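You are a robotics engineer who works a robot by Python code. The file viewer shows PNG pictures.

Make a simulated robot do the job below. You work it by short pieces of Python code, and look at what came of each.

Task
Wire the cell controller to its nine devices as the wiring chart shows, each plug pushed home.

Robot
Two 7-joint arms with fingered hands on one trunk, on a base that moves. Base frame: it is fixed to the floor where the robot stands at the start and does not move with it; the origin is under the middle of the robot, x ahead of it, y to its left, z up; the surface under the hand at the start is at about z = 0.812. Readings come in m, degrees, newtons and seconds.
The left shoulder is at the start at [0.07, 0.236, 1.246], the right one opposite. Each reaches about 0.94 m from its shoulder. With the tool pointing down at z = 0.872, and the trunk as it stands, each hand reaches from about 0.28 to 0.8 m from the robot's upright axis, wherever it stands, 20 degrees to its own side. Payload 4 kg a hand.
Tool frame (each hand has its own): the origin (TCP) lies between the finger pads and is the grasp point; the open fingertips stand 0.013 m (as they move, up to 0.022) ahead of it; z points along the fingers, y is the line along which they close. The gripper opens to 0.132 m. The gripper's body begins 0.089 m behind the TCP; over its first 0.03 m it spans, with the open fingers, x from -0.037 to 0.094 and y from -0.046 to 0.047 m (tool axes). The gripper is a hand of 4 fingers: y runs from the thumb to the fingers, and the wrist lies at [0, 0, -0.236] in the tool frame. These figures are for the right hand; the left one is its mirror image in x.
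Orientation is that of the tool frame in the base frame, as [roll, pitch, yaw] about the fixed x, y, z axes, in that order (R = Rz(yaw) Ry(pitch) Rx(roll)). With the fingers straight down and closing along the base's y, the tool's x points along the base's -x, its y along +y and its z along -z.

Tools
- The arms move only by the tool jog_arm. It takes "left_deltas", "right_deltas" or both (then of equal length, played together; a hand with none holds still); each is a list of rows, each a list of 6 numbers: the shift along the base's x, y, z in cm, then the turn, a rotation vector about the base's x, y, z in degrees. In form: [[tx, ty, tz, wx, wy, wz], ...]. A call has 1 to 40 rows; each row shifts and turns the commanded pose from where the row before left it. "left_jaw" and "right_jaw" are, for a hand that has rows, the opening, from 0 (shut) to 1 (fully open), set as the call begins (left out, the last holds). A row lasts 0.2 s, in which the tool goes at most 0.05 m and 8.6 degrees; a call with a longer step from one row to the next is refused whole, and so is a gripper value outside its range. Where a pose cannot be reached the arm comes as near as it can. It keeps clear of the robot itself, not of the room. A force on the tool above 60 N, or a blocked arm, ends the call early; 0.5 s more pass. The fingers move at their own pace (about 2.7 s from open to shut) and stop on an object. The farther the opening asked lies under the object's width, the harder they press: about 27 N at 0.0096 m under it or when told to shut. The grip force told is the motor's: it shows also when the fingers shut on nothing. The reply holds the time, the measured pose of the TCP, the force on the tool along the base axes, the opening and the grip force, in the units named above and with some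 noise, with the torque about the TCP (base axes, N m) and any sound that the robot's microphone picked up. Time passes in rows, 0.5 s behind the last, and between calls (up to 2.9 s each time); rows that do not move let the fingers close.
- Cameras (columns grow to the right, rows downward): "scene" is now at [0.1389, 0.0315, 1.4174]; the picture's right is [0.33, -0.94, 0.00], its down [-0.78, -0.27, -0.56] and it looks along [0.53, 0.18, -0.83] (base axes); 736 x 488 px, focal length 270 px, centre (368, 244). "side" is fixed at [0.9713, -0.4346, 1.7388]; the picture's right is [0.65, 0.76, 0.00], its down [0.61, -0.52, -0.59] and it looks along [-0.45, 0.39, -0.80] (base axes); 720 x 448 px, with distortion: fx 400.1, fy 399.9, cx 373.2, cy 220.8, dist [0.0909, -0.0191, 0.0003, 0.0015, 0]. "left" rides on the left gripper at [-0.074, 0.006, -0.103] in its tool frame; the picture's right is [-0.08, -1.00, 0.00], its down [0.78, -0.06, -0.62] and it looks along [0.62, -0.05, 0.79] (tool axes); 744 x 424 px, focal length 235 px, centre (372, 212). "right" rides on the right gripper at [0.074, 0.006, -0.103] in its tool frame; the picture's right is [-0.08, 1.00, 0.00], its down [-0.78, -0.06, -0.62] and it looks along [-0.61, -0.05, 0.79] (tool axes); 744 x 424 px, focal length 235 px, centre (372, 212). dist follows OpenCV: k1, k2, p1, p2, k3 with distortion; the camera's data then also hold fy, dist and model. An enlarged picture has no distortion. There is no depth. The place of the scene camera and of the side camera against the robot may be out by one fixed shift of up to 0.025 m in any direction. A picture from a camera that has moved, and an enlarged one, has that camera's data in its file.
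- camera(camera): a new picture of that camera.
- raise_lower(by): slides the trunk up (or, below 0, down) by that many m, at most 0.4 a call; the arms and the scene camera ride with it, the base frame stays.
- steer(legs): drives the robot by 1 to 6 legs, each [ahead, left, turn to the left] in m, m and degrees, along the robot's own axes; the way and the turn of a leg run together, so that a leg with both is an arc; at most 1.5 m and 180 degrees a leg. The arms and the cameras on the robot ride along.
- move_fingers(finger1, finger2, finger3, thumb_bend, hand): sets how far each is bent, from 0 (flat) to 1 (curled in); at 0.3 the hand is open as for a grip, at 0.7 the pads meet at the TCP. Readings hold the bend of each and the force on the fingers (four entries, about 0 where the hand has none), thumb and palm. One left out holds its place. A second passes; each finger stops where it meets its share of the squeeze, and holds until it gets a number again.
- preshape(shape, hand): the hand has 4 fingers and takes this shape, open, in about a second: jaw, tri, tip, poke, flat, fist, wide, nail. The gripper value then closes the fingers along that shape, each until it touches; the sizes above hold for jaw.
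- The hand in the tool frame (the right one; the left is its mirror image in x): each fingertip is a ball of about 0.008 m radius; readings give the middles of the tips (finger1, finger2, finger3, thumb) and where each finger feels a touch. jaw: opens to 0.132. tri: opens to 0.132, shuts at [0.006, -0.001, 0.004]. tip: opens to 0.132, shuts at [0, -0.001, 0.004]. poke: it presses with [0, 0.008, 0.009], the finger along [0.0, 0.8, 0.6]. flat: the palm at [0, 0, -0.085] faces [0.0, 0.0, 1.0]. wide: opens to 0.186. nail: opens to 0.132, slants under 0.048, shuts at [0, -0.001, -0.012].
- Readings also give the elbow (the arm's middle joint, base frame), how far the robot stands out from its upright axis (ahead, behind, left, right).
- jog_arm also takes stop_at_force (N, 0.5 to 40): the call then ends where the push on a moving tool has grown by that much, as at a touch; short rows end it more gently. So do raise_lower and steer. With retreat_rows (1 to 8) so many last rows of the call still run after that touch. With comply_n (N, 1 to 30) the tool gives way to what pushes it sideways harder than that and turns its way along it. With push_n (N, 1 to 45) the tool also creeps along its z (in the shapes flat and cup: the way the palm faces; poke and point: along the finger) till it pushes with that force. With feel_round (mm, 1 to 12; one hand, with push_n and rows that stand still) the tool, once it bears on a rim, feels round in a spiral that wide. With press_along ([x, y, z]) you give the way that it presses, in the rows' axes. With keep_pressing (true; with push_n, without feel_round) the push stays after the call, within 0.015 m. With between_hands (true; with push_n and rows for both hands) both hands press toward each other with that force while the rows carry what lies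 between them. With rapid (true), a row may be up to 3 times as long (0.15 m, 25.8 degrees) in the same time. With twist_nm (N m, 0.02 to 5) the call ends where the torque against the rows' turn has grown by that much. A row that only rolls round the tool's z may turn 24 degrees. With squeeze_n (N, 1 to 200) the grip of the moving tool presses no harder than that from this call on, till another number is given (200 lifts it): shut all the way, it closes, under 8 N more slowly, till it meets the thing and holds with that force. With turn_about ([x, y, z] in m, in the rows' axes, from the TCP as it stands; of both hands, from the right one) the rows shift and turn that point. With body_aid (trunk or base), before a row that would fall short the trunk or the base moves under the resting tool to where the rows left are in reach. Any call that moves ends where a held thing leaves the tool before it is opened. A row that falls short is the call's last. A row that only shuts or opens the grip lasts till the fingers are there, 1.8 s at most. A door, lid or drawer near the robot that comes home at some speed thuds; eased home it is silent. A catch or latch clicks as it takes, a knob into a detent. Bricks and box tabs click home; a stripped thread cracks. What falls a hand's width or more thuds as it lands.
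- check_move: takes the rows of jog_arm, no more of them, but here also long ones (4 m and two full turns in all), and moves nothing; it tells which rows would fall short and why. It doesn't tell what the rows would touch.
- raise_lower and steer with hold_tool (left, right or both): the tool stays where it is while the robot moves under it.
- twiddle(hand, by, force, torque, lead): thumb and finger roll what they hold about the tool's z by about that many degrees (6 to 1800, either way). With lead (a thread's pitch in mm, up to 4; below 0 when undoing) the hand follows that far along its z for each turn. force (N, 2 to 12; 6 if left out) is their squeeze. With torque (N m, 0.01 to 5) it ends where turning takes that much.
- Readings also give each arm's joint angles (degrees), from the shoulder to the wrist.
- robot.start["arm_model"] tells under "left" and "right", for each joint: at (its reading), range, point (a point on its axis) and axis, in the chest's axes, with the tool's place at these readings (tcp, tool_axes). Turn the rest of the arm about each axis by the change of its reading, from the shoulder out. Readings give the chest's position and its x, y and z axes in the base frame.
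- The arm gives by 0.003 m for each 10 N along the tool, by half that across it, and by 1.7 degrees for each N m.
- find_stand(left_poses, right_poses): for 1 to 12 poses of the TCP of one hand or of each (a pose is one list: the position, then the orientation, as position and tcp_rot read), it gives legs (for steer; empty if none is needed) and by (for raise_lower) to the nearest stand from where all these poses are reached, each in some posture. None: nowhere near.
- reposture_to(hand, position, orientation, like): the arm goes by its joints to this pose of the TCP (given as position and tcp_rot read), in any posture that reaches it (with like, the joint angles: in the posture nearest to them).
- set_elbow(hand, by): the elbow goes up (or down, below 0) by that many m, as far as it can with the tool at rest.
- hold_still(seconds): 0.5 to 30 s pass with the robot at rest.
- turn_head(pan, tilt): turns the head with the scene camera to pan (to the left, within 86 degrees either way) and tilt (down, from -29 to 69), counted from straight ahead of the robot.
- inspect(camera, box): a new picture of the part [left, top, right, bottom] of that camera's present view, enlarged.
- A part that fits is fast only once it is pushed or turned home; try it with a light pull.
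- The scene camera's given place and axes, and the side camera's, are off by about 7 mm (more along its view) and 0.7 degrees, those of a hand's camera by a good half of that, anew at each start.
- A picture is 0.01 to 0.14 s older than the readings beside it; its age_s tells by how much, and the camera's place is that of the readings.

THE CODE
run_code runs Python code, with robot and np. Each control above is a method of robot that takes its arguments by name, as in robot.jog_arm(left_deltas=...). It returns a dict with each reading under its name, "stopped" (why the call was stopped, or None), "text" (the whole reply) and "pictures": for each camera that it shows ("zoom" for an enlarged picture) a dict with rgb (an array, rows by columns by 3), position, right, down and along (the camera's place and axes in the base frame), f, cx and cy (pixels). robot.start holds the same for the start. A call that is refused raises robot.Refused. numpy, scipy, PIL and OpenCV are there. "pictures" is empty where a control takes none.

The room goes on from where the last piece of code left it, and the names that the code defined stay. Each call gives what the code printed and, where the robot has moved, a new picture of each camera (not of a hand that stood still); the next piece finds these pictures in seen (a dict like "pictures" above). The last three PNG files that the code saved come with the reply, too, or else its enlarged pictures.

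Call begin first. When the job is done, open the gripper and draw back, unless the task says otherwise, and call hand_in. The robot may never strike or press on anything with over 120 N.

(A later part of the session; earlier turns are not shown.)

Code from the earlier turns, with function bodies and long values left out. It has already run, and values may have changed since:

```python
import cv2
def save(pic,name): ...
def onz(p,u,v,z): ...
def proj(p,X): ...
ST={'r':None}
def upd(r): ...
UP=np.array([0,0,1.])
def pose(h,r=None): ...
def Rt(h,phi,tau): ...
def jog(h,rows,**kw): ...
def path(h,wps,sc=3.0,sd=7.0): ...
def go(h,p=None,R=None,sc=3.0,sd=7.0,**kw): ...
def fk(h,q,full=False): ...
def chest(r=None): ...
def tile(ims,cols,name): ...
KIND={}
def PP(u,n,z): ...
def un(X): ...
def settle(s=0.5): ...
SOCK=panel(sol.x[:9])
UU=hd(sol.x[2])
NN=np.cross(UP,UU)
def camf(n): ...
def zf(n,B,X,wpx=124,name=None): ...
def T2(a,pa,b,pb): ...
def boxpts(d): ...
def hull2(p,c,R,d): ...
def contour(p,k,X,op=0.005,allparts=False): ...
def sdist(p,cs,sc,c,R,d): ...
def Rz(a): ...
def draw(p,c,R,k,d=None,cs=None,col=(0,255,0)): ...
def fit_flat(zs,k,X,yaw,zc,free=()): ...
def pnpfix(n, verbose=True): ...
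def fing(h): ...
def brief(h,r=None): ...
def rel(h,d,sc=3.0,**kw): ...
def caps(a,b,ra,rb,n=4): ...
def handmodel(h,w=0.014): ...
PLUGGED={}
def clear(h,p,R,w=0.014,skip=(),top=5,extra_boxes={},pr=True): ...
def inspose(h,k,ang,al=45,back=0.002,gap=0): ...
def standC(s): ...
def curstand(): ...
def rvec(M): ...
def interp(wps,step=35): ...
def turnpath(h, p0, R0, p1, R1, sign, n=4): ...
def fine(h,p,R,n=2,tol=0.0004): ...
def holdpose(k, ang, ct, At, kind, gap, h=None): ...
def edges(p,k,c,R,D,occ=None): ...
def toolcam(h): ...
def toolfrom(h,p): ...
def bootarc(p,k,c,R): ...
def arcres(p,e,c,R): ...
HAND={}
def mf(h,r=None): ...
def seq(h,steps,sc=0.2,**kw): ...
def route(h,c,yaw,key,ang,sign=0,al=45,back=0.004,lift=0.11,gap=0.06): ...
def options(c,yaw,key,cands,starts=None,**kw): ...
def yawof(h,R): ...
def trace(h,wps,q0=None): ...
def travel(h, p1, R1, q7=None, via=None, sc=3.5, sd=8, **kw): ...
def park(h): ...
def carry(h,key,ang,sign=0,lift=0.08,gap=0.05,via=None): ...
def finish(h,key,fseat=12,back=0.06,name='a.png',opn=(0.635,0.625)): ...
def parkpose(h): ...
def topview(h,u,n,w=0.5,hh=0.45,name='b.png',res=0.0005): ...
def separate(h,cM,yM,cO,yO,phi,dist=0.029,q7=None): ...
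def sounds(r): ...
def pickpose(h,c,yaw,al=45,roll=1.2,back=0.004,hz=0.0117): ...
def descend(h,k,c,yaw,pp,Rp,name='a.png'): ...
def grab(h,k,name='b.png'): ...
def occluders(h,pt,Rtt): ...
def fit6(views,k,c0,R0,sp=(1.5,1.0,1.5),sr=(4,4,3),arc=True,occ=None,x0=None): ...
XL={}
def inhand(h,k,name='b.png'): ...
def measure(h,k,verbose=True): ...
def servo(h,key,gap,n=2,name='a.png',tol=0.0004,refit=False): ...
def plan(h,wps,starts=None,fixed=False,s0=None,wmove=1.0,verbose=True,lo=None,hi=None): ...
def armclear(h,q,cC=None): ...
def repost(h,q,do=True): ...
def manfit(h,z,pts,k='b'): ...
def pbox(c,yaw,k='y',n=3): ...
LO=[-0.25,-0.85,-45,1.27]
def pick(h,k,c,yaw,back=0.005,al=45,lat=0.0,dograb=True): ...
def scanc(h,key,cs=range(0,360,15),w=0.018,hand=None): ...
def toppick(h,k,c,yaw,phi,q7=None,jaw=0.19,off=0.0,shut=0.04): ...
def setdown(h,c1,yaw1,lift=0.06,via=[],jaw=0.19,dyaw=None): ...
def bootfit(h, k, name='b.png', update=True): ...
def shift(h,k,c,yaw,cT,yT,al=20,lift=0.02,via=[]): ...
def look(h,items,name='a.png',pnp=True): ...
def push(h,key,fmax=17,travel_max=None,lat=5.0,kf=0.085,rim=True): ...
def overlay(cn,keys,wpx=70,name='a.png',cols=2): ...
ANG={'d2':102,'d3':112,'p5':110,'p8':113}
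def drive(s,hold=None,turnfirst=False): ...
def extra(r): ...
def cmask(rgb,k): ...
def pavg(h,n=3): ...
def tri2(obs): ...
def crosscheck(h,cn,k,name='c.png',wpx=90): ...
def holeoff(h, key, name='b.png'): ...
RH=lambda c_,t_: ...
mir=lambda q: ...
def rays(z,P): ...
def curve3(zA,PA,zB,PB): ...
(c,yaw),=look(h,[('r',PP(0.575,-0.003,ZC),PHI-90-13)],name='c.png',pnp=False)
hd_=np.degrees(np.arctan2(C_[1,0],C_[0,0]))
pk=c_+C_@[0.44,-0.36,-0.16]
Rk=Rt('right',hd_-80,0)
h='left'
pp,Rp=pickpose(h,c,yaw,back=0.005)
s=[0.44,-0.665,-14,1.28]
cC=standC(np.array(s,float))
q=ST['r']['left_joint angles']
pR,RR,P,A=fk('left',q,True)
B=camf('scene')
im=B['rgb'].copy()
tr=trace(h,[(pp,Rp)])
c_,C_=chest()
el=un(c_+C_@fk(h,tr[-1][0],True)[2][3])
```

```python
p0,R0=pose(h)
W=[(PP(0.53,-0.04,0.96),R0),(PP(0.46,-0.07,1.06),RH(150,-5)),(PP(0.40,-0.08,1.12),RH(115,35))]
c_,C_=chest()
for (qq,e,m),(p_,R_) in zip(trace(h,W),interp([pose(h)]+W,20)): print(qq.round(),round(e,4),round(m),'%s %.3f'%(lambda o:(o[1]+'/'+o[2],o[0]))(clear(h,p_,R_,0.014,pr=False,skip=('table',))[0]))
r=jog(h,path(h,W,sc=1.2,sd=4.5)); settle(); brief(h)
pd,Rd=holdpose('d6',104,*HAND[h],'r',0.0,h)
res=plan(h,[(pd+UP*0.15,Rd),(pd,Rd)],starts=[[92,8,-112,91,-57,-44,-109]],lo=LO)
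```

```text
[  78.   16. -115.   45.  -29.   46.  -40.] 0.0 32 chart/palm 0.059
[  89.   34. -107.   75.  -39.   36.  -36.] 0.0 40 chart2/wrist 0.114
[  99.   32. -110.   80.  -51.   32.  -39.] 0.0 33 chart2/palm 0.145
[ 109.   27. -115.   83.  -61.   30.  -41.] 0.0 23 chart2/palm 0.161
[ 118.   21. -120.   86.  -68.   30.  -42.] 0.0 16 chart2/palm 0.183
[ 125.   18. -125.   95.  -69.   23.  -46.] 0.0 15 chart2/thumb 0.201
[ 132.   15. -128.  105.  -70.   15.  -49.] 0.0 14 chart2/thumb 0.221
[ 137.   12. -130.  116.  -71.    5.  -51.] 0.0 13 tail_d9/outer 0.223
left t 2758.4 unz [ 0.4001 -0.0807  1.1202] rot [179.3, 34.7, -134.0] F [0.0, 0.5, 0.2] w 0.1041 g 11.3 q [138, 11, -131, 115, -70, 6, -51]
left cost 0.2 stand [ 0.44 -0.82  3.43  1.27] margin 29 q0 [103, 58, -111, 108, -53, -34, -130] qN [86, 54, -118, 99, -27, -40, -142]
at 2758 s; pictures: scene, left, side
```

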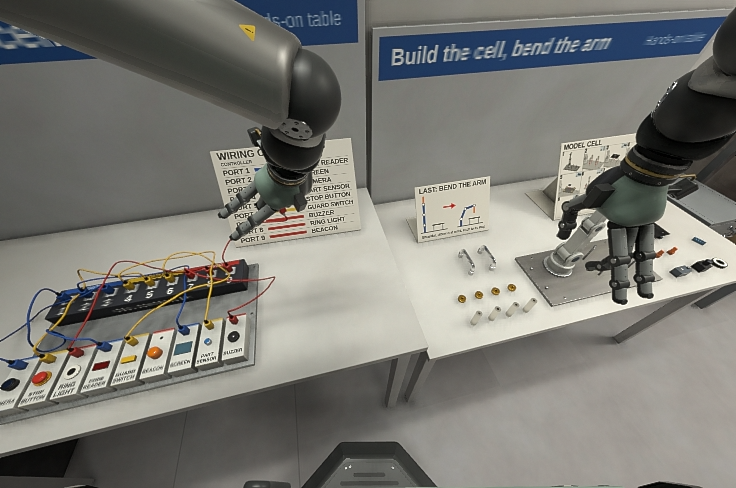

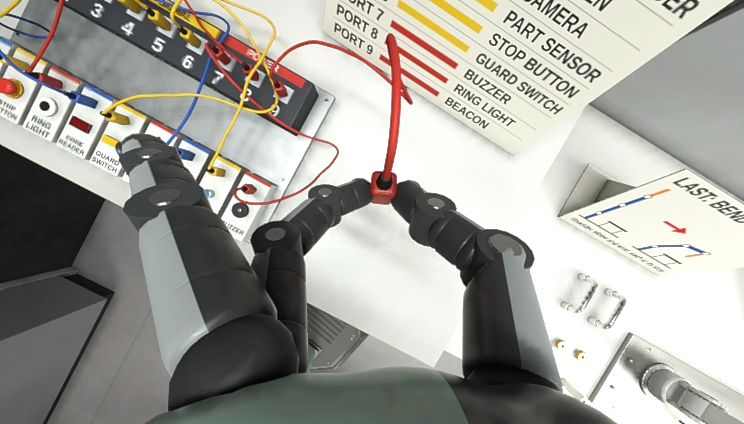

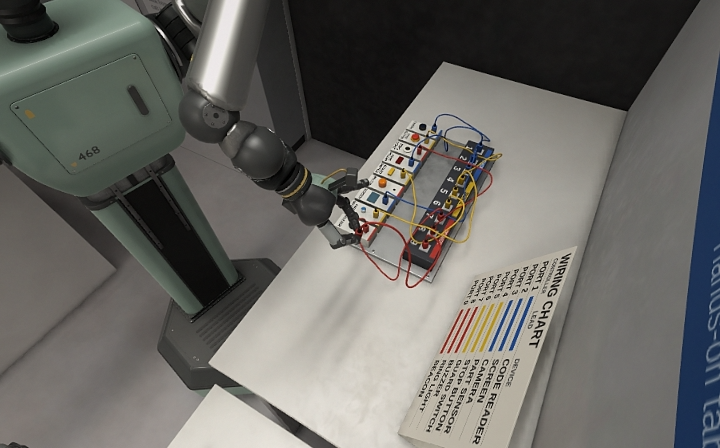

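```python
r=go(h,PP(0.40,-0.04,1.12),RH(100,42),sc=1.2,sd=4)
s0=curstand(); drive([s0[0],s0[1],13,s0[3]]); brief(h)
drive([0.36,-0.79,13,1.29],hold='left'); brief(h)
W=[(PP(0.07,-0.165,1.07),Rd),(pd+UP*0.085,Rd),(pd,Rd)]
for qq,e,m in trace(h,W): print(qq.round(),round(e,4),round(m))
r=jog(h,path(h,W[:2],sc=1.2,sd=4)); settle(1); brief(h)
XL[h]=None; m_=measure(h,'r'); print(m_[4].round(2)); bootfit(h,'r')
B=camf('side'); save(zf('side',B,PP(0.12,-0.08,0.9),220),'a.png')
for a in (98,101,104,107,110): clear(h,*holdpose('d6',a,*HAND[h],'r',0.0,h),0.018,skip=('d6','dev6'),top=7)
```

```text
stand [ 0.4439 -0.6621 13.0348  1.2871]
left t 2761.7 unz [ 0.1272 -0.1211  1.1206] rot [-179.7, 42.2, -122.1] F [0.8, 0.2, 0.3] w 0.1041 g 11.2 q [135, 18, -131, 119, -68, -12, -65]
stand [ 0.3595 -0.7912 13.0921  1.2877]
left t 2765.4 unz [ 0.126  -0.1226  1.1209] rot [-179.7, 42.4, -122.1] F [0.3, -1.1, -0.6] w 0.1041 g 10.9 q [125, 0, -129, 84, -66, -3, -76]
[ 123.    1. -127.   83.  -68.   -5.  -77.] 0.0 16
[ 122.   13. -127.   98.  -61.  -17.  -86.] 0.0 20
[ 119.   27. -127.  108.  -51.  -26. -105.] 0.0 20
[ 104.   29. -128.  103.  -42.  -38. -114.] 0.0 19
[  91.   28. -127.   96.  -31.  -43. -123.] 0.0 20
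left t 2770.6 unz [ 0.0562 -0.1677  0.9537] rot [178.4, 45.0, -147.3] F [0.3, -0.6, -0.2] w 0.1042 g 11.0 q [103, 29, -127, 104, -43, -38, -114]
pnp left 1 shift(u,n,z) mm [ 0.9  -1.15 -0.14] rot [-0.03  0.02 -0.  ]
[ 0.05  0.02 -0.09 -0.66 -2.61 -0.81]
boot [ 0.17  0.38 -0.1  -0.37 -0.56  2.38] axis [ 0.746 -0.05   0.664] n 68
clear: tail_d4/outer 1.7, feat4/outer 4.8, dev4/outer 7.8, plug_d7/thumb 8.0, plug_d7/ttip 8.7, feat6/ttip 10.1, plug_d5/fing 10.4
clear: feat4/outer 4.8, plug_d7/thumb 6.0, tail_d4/outer 6.1, plug_d7/ttip 7.2, dev4/outer 7.8, feat6/ftip 9.0, tail_d7/thumb 9.5
clear: plug_d7/thumb 4.0, feat4/outer 5.5, plug_d7/ttip 6.0, tail_d7/thumb 7.2, feat6/ftip 7.5, dev4/outer 7.8, feat6/fing 8.7
clear: plug_d7/thumb 2.2, plug_d7/ttip 4.9, tail_d7/thumb 5.0, feat6/ftip 6.0, feat6/fing 7.3, dev4/outer 7.8, feat4/outer 8.3
clear: plug_d7/thumb 0.5, tail_d7/thumb 2.9, plug_d7/ttip 4.0, feat6/ftip 4.6, feat6/fing 6.0, dev4/outer 7.8, tail_d7/ttip 8.5
at 2771 s; pictures: scene, right, left, side, b.png, a.png
```

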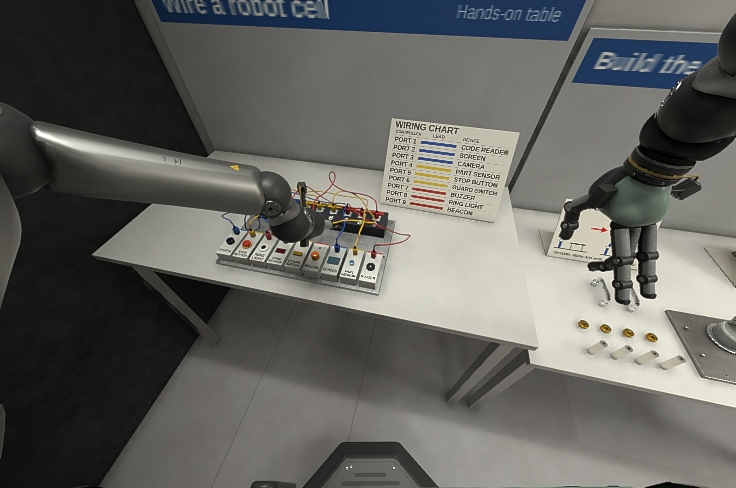

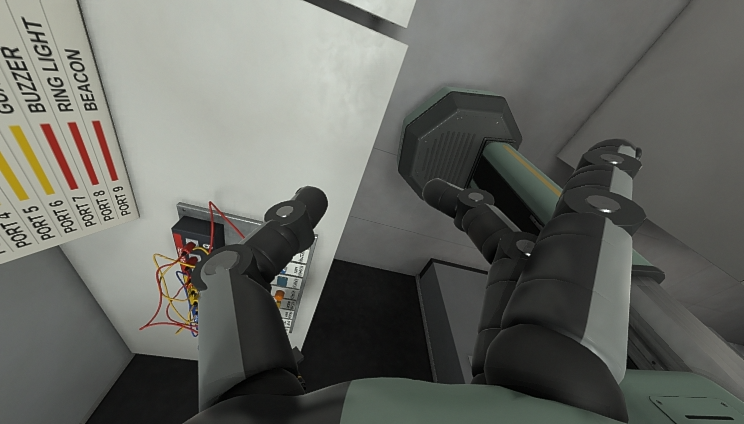

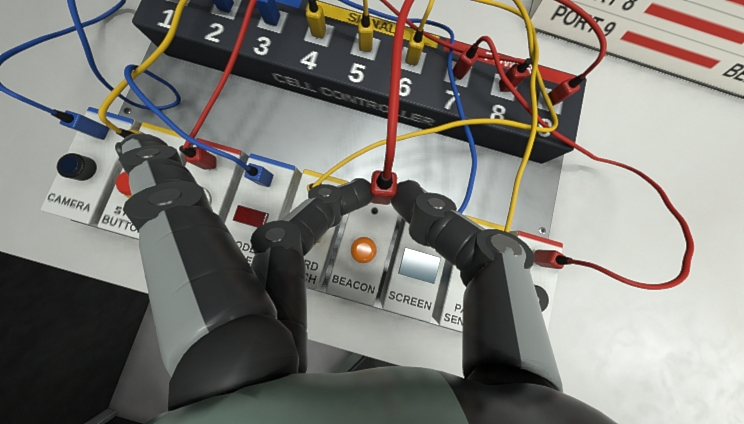

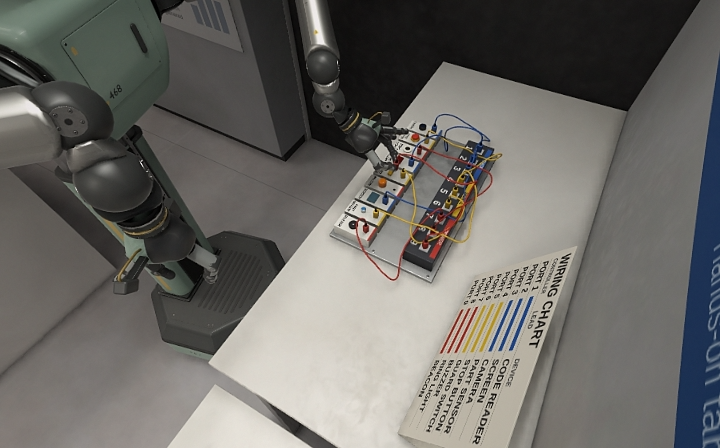

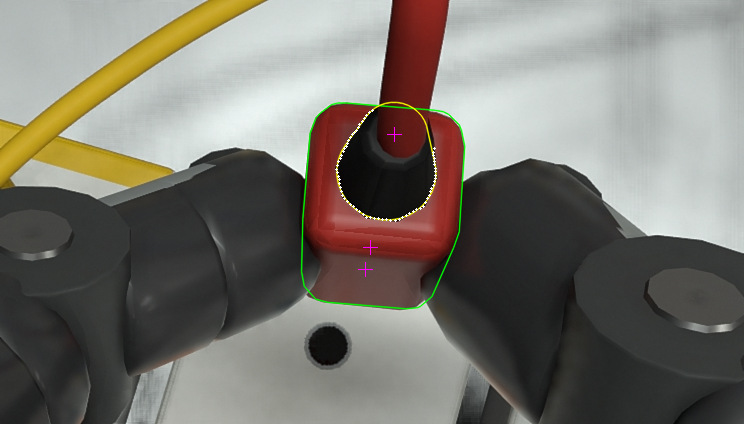

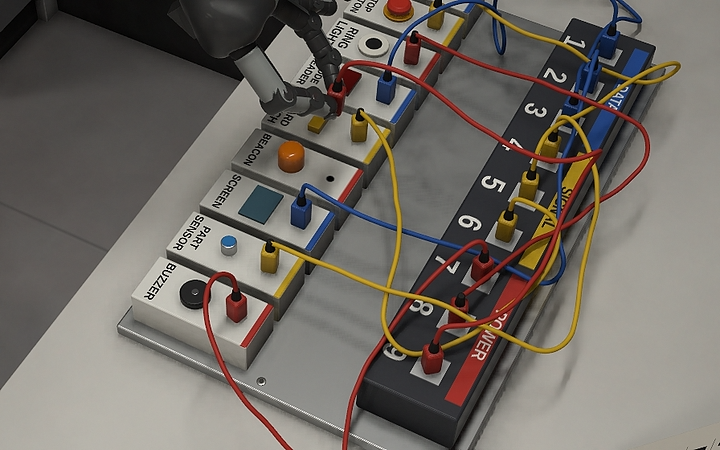

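```python
bootfit(h,'r')
pd,Rd=holdpose('d6',102,*HAND[h],'r',0.0,h)
r=go(h,pd+UP*0.05,Rd,sc=0.6,sd=3,stop_at_force=3); settle(0.5); bootfit(h,'r')
pd,Rd=holdpose('d6',102,*HAND[h],'r',0.0,h)
r=go(h,pd+UP*0.032,Rd,sc=0.5,sd=3,stop_at_force=3); settle(0.5); bootfit(h,'r',name='a.png'); print(mf(h).round(1)); z_,X_=holeoff(h,'d6','c.png')
p_,R_=pavg(h); a=R_@HAND[h][1][:,0]; print('tilt',np.degrees([a@UU,a@NN]).round(1),'tip',un(p_+R_@HAND[h][0]+a*(0.013+0.01))-un(SOCK['d6']))
```

```text
boot [ 0.13  0.03 -0.03  0.04 -0.01  0.1 ] axis [ 0.746 -0.051  0.663] n 68
boot [ 0.09 -0.02  0.01  0.21 -0.21 -0.13] axis [ 0.749 -0.049  0.661] n 69
boot [ 0.01 -0.04  0.08 -0.15 -0.31 -0.21] axis [ 0.753 -0.045  0.657] n 68
[-0.1 -0.1  0.2]
axis at socket plane (no pnp) mm [ 0.62 -0.85  0.  ]
tilt [-0.1 -0.1] tip [ 0.0003 -0.0002  0.0216]
at 2776 s; pictures: scene, left, side, b.png, a.png, c.png
```

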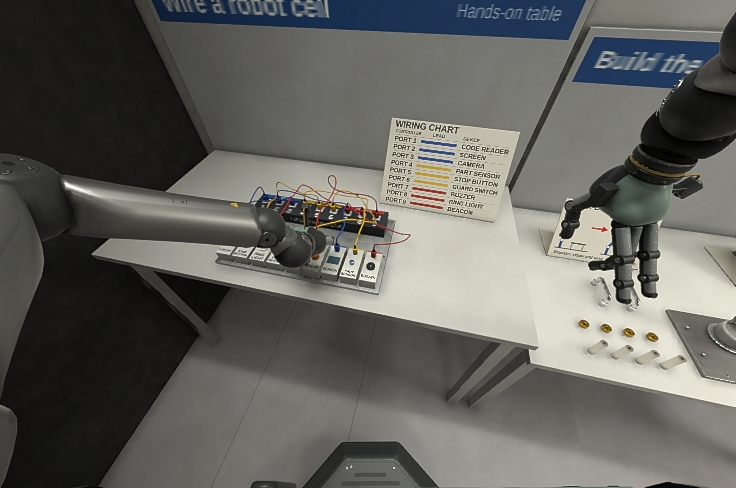

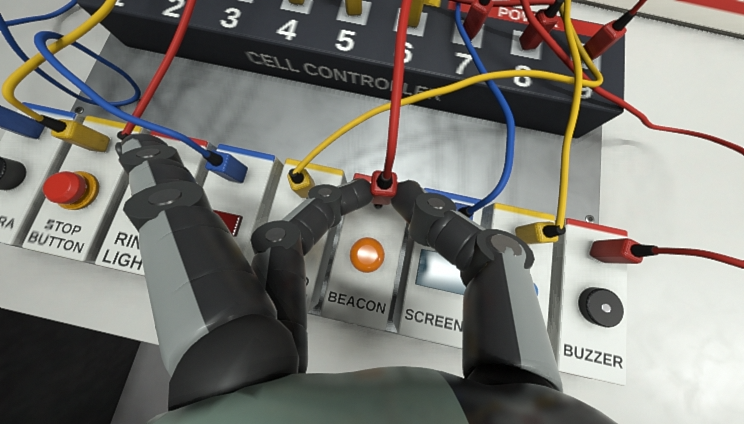

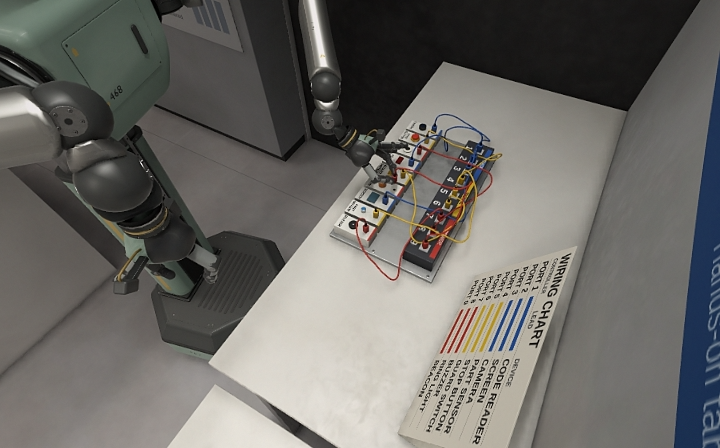

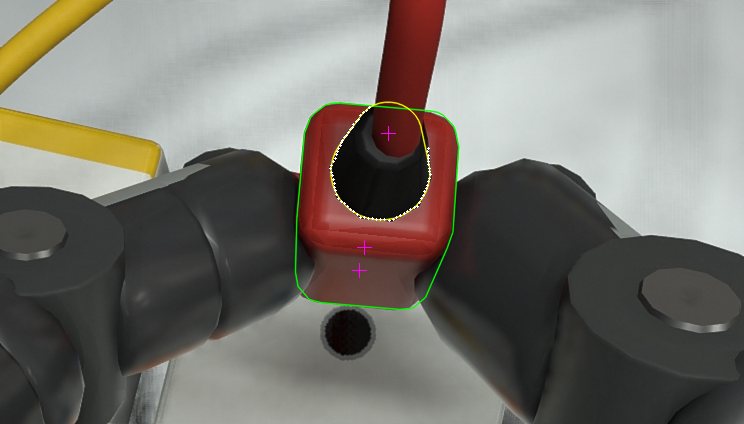

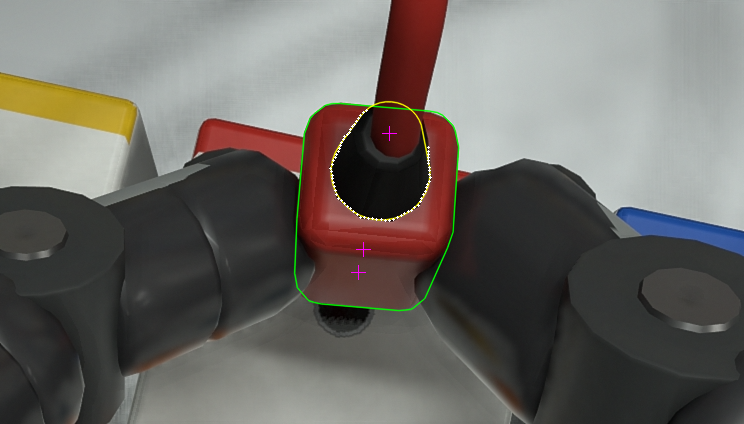

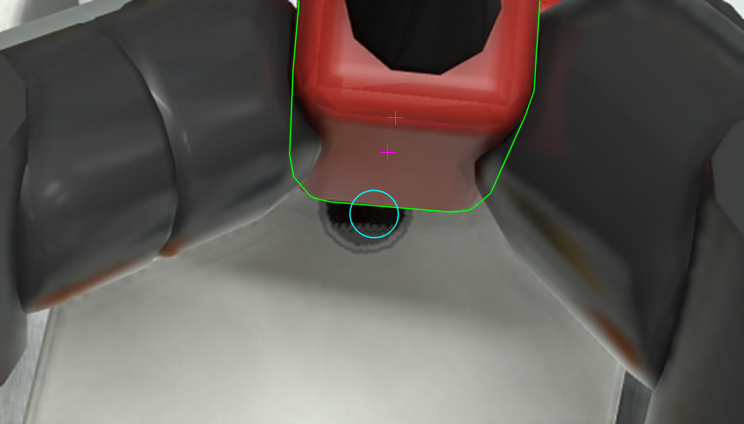

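```python
H_=onz(z_,365,208,SOCK['d6'][2]); d=(H_-X_)*[1,1,0]; print((un(H_)-un(X_))*1000)
pa,Ra=pavg(h); r=rel(h,d-UP*0.0175,sc=0.3,stop_at_force=3); pb,Rb=pavg(h); print((un(pb)-un(pa))*1000,mf(h).round(1))
if not r['stopped']:
    snap=push(h,'d6',travel_max=30); print(snap); brief(h); print(ST['r'].get(h+'_touch'))
B=camf(h); save(zf(h,B,SOCK['d6']+UP*0.02,124),'a.png')
```

```text
[-0.8456  0.3354  0.    ]
[ -0.4007  -1.8477 -17.4333] [-0.4  0.1 -0.2]
   >> heard: snap
2.0/1.8:(r0.4,f0.2,0.0) 4.0/2.2:(r-0.3,f-0.1,-0.4) 6.0/5.8:(r0.2,f0.1,-0.2) 8.0/7.7:(r0.3,f-0.0,0.2) 10.0/8.6:(r0.6,f-0.2,2.0) 11.3/8.9:(r0.7,f-0.6,3.9) 12.6/9.6:(r0.4,f-0.7,5.3) 13.9/10.0:(r0.6,f-0.9,6.2) 15.2/12.5:(r0.3,f-1.2,7.5) 16.5/12.8:(r-0.0,f-1.9,8.6) 17.8/12.9:(r1.1,f-2.1,10.2) 19.1/12.9:(r-0.0,f-1.9,11.9) 20.4/16.0:(r0.2,f-1.6,8.4)
fingers w 0.1038 g 13.2 [[-0.0231, 0.1021, -0.0114], [0.0, 0.0122, 0.0043], [0.0228, 0.1043, -0.0138], [0.0003, -0.0146, 0.0024]] [0.01, 0.68, 0.0, 0.66] [0.0, 12.4, 0.0, 0.0, 12.8, 0.0]
True
left t 2796.2 unz [ 0.0579 -0.1695  0.8675] rot [176.0, 48.9, -152.4] F [-1.4, -0.8, 8.2] w 0.1038 g 13.2 q [89, 31, -127, 98, -23, -48, -134]
[None, [0.0, 0.0065, 0.0043], None, [0.0003, -0.0075, 0.0028]]
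at 2796 s; pictures: scene, left, side, a.png
```

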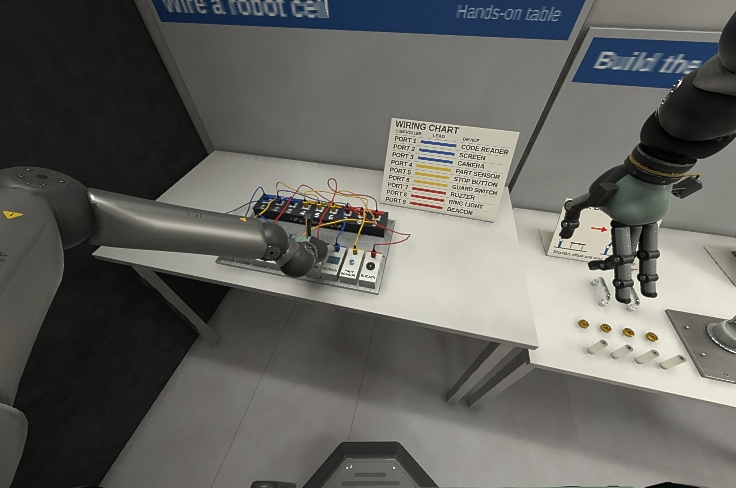

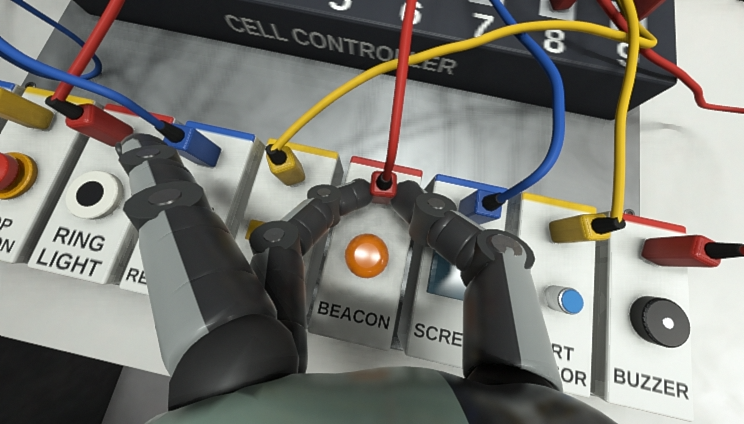

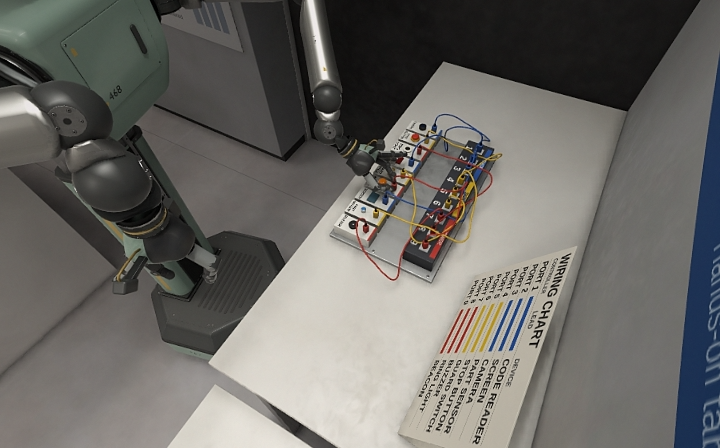

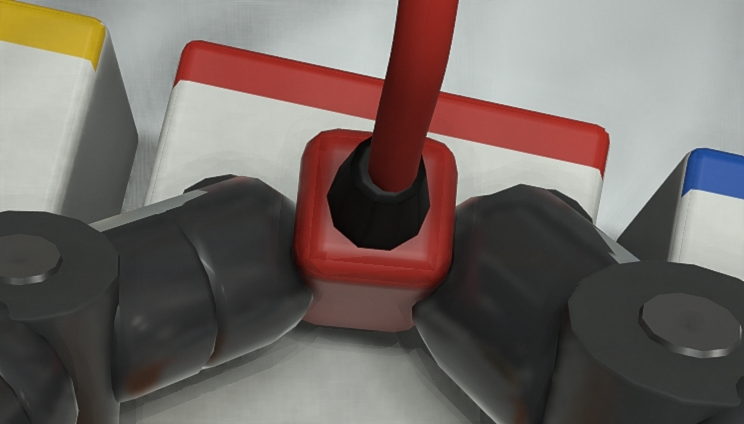

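```python
finish(h,'d6',fseat=11.5,opn=(0.645,0.64),back=0.05); ANG['d6']=102
r=rel(h,UP*0.10-NN*0.03,sc=1.5,stop_at_force=4); brief(h); print(sorted(PLUGGED.items()))
B=camf('scene'); save(zf('scene',B,PP(0.0,-0.07,0.88),240),'b.png')
B=camf('side'); save(zf('side',B,PP(0.0,-0.07,0.88),260),'c.png')
```

```text
Fz 9.6 10.5 12.3 | 9.9 7.4 3.6 1.4 -1.7 | 0.4
[0.1, 0.1, 0.0, 0.2, 0.0, 0.1]
left t 2812.8 unz [ 0.0652 -0.215   0.9492] rot [176.0, 48.7, -152.5] F [0.1, -0.8, 0.6] w 0.1105 g 0.1 q [96, 38, -120, 115, -43, -51, -122]
left t 2817.4 unz [ 0.0659 -0.2451  1.0492] rot [176.0, 48.6, -152.5] F [-0.1, -0.5, 0.1] w 0.1105 g 0.0 q [107, 41, -112, 126, -65, -44, -106]
[('d1', 'b'), ('d2', 'y'), ('d3', 'r'), ('d4', 'b'), ('d5', 'y'), ('d6', 'r'), ('d7', 'b'), ('d8', 'y'), ('d9', 'r'), ('p1', 'b'), ('p2', 'b'), ('p3', 'b'), ('p4', 'y'), ('p5', 'y'), ('p6', 'y'), ('p7', 'r'), ('p8', 'r'), ('p9', 'r')]
at 2817 s; pictures: scene, left, side, a.png, b.png, c.png
```

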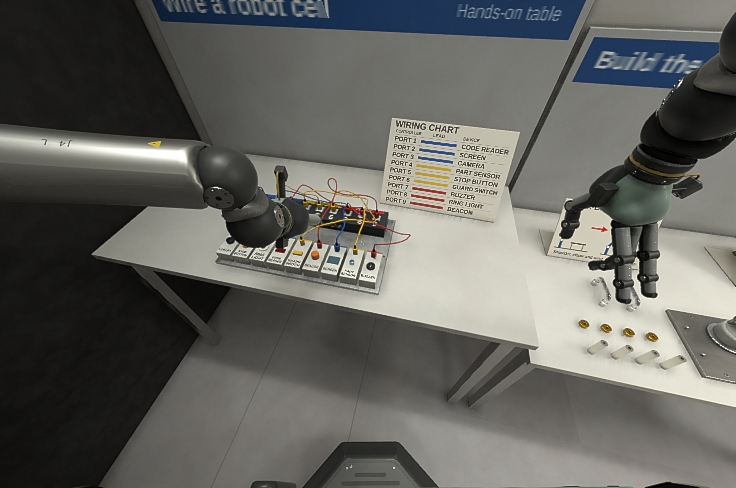

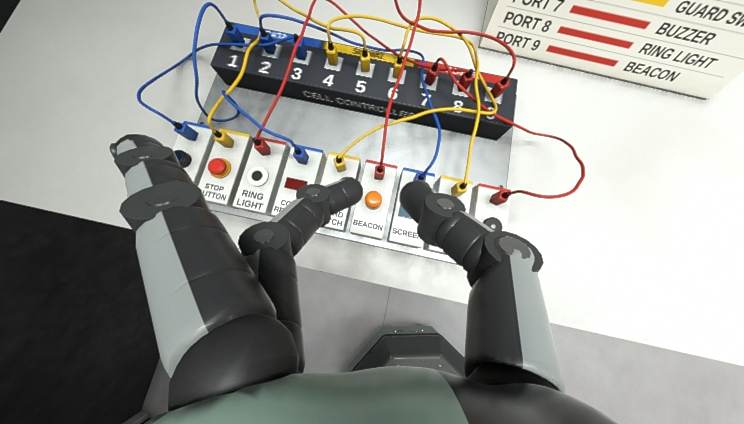

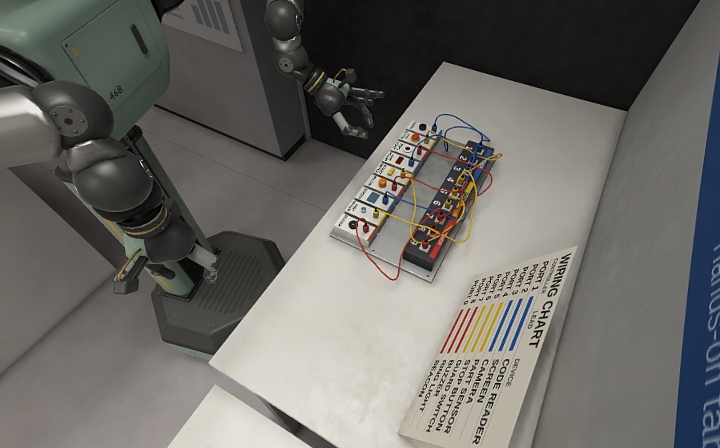

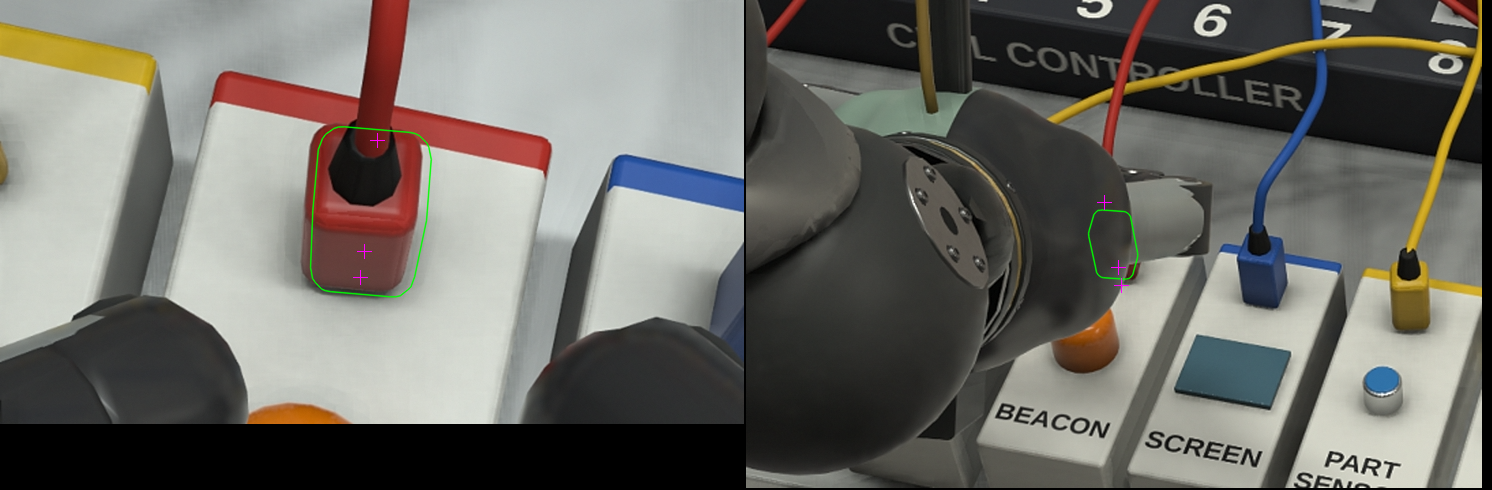

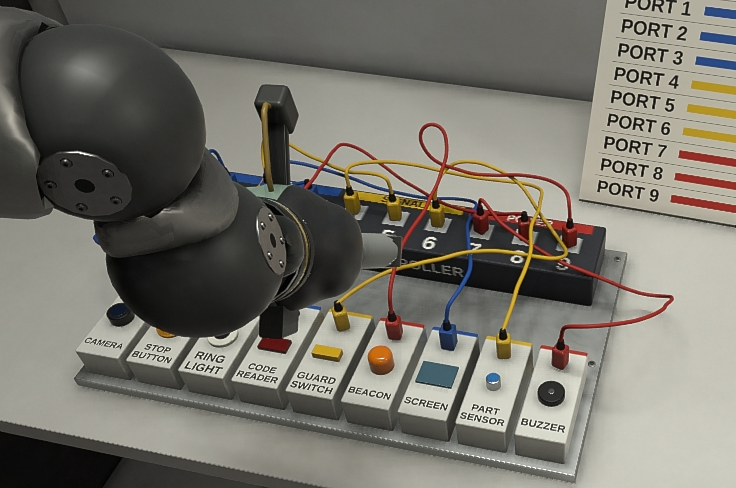

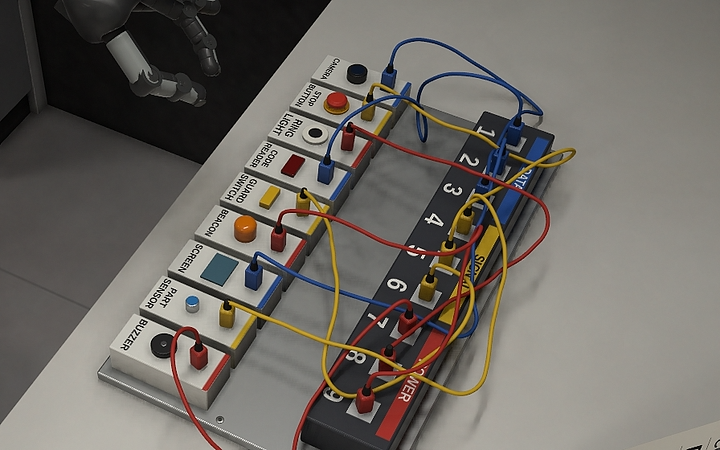

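```python
r=upd(robot.preshape(shape='tip',hand=h))
B=camf('scene'); save(zf('scene',B,PP(0.40,0.19,0.93),170),'a.png')
V=[(PP(u_,-0.30,0.945),RH(95,82)) for u_ in (0.14,0.0,-0.14)]
for v in V: clear(h,*v,0.13,top=2)
res=plan(h,V,starts=[ST['r']['left_joint angles']],lo=[-0.25,-0.92,-45,1.27]); plan(h,V,starts=[ST['r']['left_joint angles']],fixed=True)
print(ANG)
```

```text
clear: dev9/ttip 95.3, dev8/ttip 97.7
clear: dev6/ttip 95.3, dev7/ttip 96.2
clear: dev4/ttip 95.3, dev3/ttip 97.7
left cost 2.6 stand [ 0.01 -0.92 -1.22  1.27] margin 16 q0 [73, -7, -115, 80, -23, -96, -131] qN [86, 22, -130, 109, -60, -98, -81]
left cost 441.5 stand [ 0.36 -0.79 13.09  1.29] margin 0 q0 [83, 18, -135, 119, -63, -110, -78] qN [86, 35, -147, 110, -84, -115, -45]
{'d2': 102, 'd3': 112, 'p5': 110, 'p8': 113, 'p6': 97, 'd5': 128, 'p4': 99, 'd8': 108, 'p9': 127, 'd6': 102}
at 2819 s; pictures: scene, left, side, a.png
```

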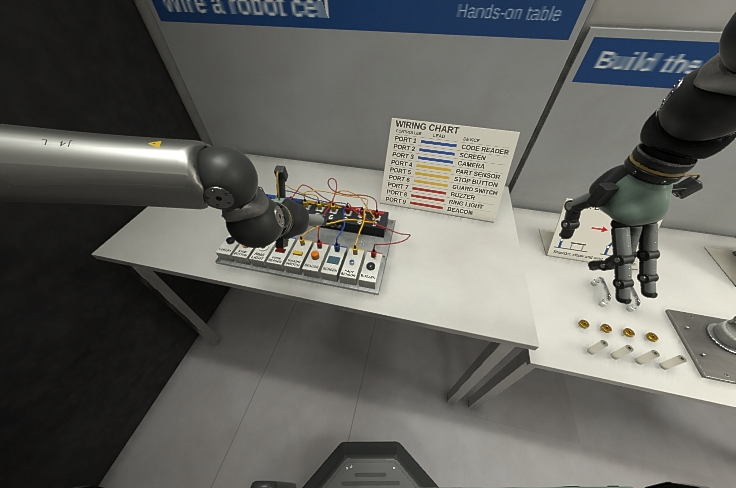

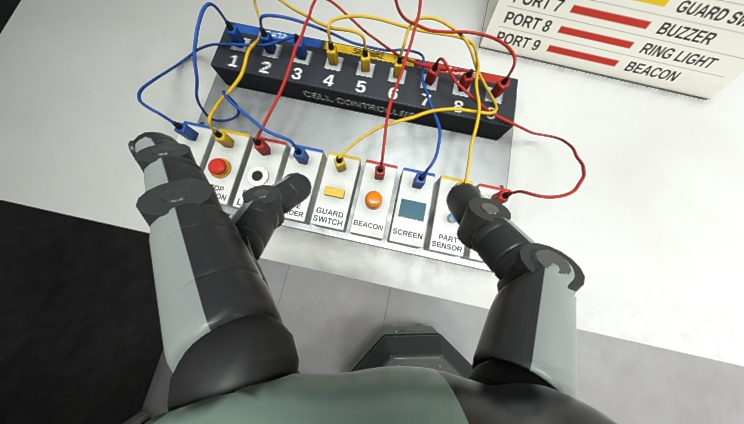

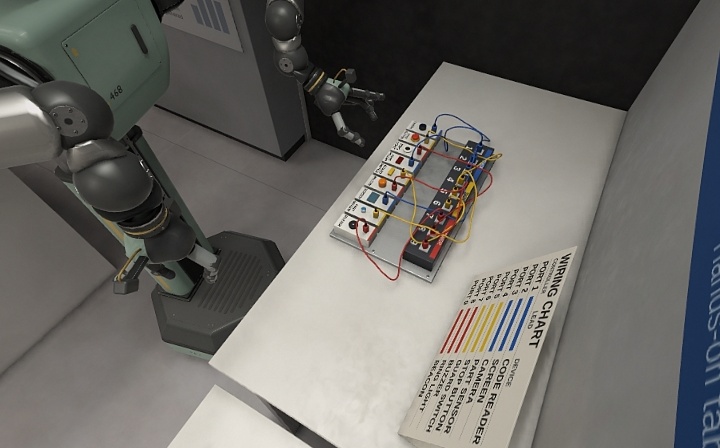

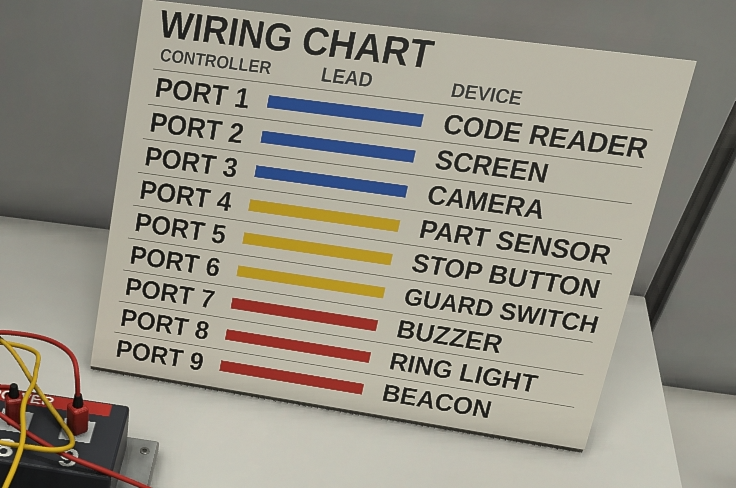

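```python
ANG.update({'d9':90,'p7':90})
def sheet(cn,keys,name,cols=3,wpx=46):
    B=camf(cn); ims=[]
    for key in keys:
        X=SOCK[key]+UP*0.013; D=np.linalg.norm(X-B['position']); z=zf(cn,B,X,124); a=np.radians(ANG.get(key,90)); y=UU*np.cos(a)+NN*np.sin(a); Rv=np.stack([-UP,y,np.cross(-UP,y)],1)
        im=draw(z,X,Rv,KIND[key]); u_,v_=proj(z,X[None])[0]; s_=int(0.028*z['f']/((X-z['position'])@z['along']))
        M=np.float32([[200/s_,0,200-u_*200/s_],[0,200/s_,200-v_*200/s_]]); im=cv2.warpAffine(np.ascontiguousarray(im),M,(400,400),flags=cv2.INTER_CUBIC)
        cv2.putText(im,key,(10,30),0,1,(255,0,255),2); ims.append(im)
    return ims
IM={}
for u_,keys in ((0.13,['p7','p8','p9','d7','d8','d9']),(0.0,['p4','p5','p6','d4','d5','d6']),(-0.15,['p1','p2','p3','d1','d2','d3'])):
    v=(PP(u_,-0.245,0.985),RH(97,66)); tr=trace(h,[v]); print(u_,max(t[1] for t in tr).round(4),min(t[2] for t in tr).round()); clear(h,*v,0.13,top=1)
    if max(t[1] for t in tr)<0.02:
        r=go(h,*v,sc=2,sd=5); settle(1); brief(h); IM[u_]=sheet(h,keys,None)
for (u_,ims),nm in zip(IM.items(),('a.png','b.png','c.png')): tile(ims,3,nm)
```

```text
0.13 0.0 10.0
clear: tail_d9/ttip 96.7
left t 2822.1 unz [ 0.1312 -0.2454  0.9849] rot [-179.4, 65.8, -151.0] F [-0.7, -0.4, -0.2] w 0.1316 g 0.0 q [103, 25, -136, 125, -26, -76, -114]
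0.0 0.0332 0.0
clear: tail_d6/ttip 96.4
-0.15 0.0322 0.0
clear: tail_d4/ttip 96.6
at 2822 s; pictures: scene, left, side, a.png
```

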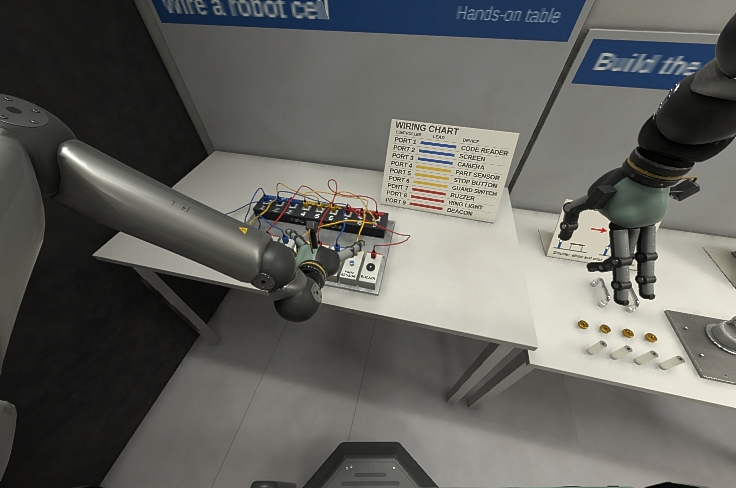

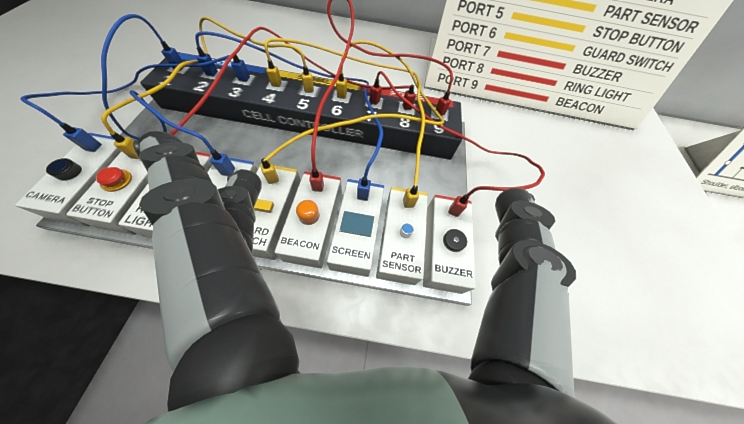

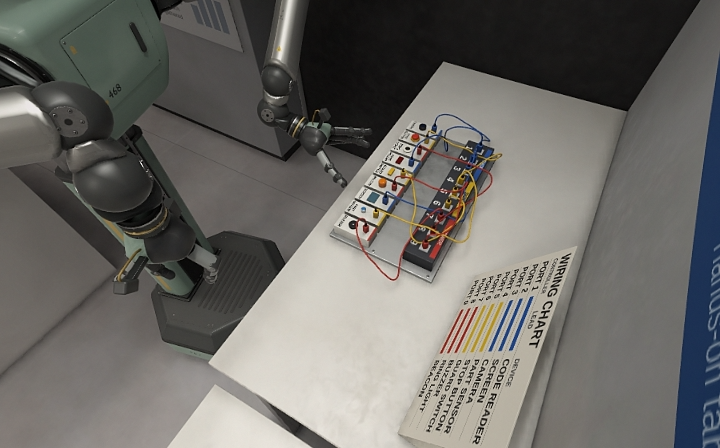

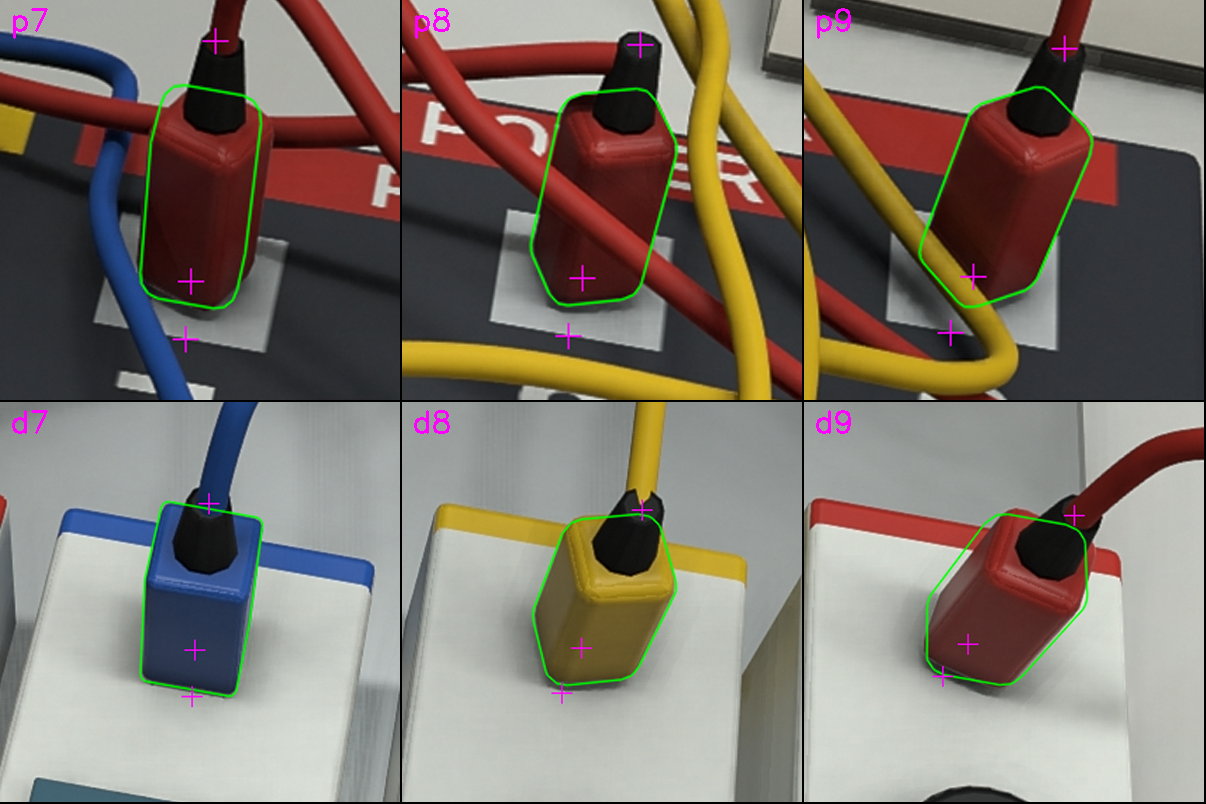

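```python
s0=curstand(); drive([s0[0]-0.13,s0[1],s0[2],s0[3]]); settle(1); brief(h); i1=sheet(h,['p4','p5','p6','d4','d5','d6'],None)
drive([s0[0]-0.26,s0[1],s0[2],s0[3]]); settle(1); brief(h); i2=sheet(h,['p1','p2','p3','d1','d2','d3'],None)
tile(i1,3,'a.png'); tile(i2,3,'b.png')
B=camf(h); save(zf(h,B,PP(-0.17,-0.06,0.89),330),'c.png')
```

```text
stand [ 0.2284 -0.7906 13.216   1.2898]
left t 2824.9 unz [ 0.0001 -0.2459  0.9858] rot [-179.5, 65.8, -150.9] F [-0.1, 0.0, -0.5] w 0.1316 g 0.0 q [103, 25, -136, 125, -26, -76, -114]
stand [ 0.0981 -0.7889 13.2207  1.2897]
left t 2827.8 unz [-0.1301 -0.2449  0.9846] rot [-179.5, 65.8, -150.9] F [0.6, -0.2, 0.2] w 0.1316 g 0.1 q [103, 25, -136, 125, -26, -76, -114]
at 2828 s; pictures: scene, right, left, side, a.png, b.png, c.png
```

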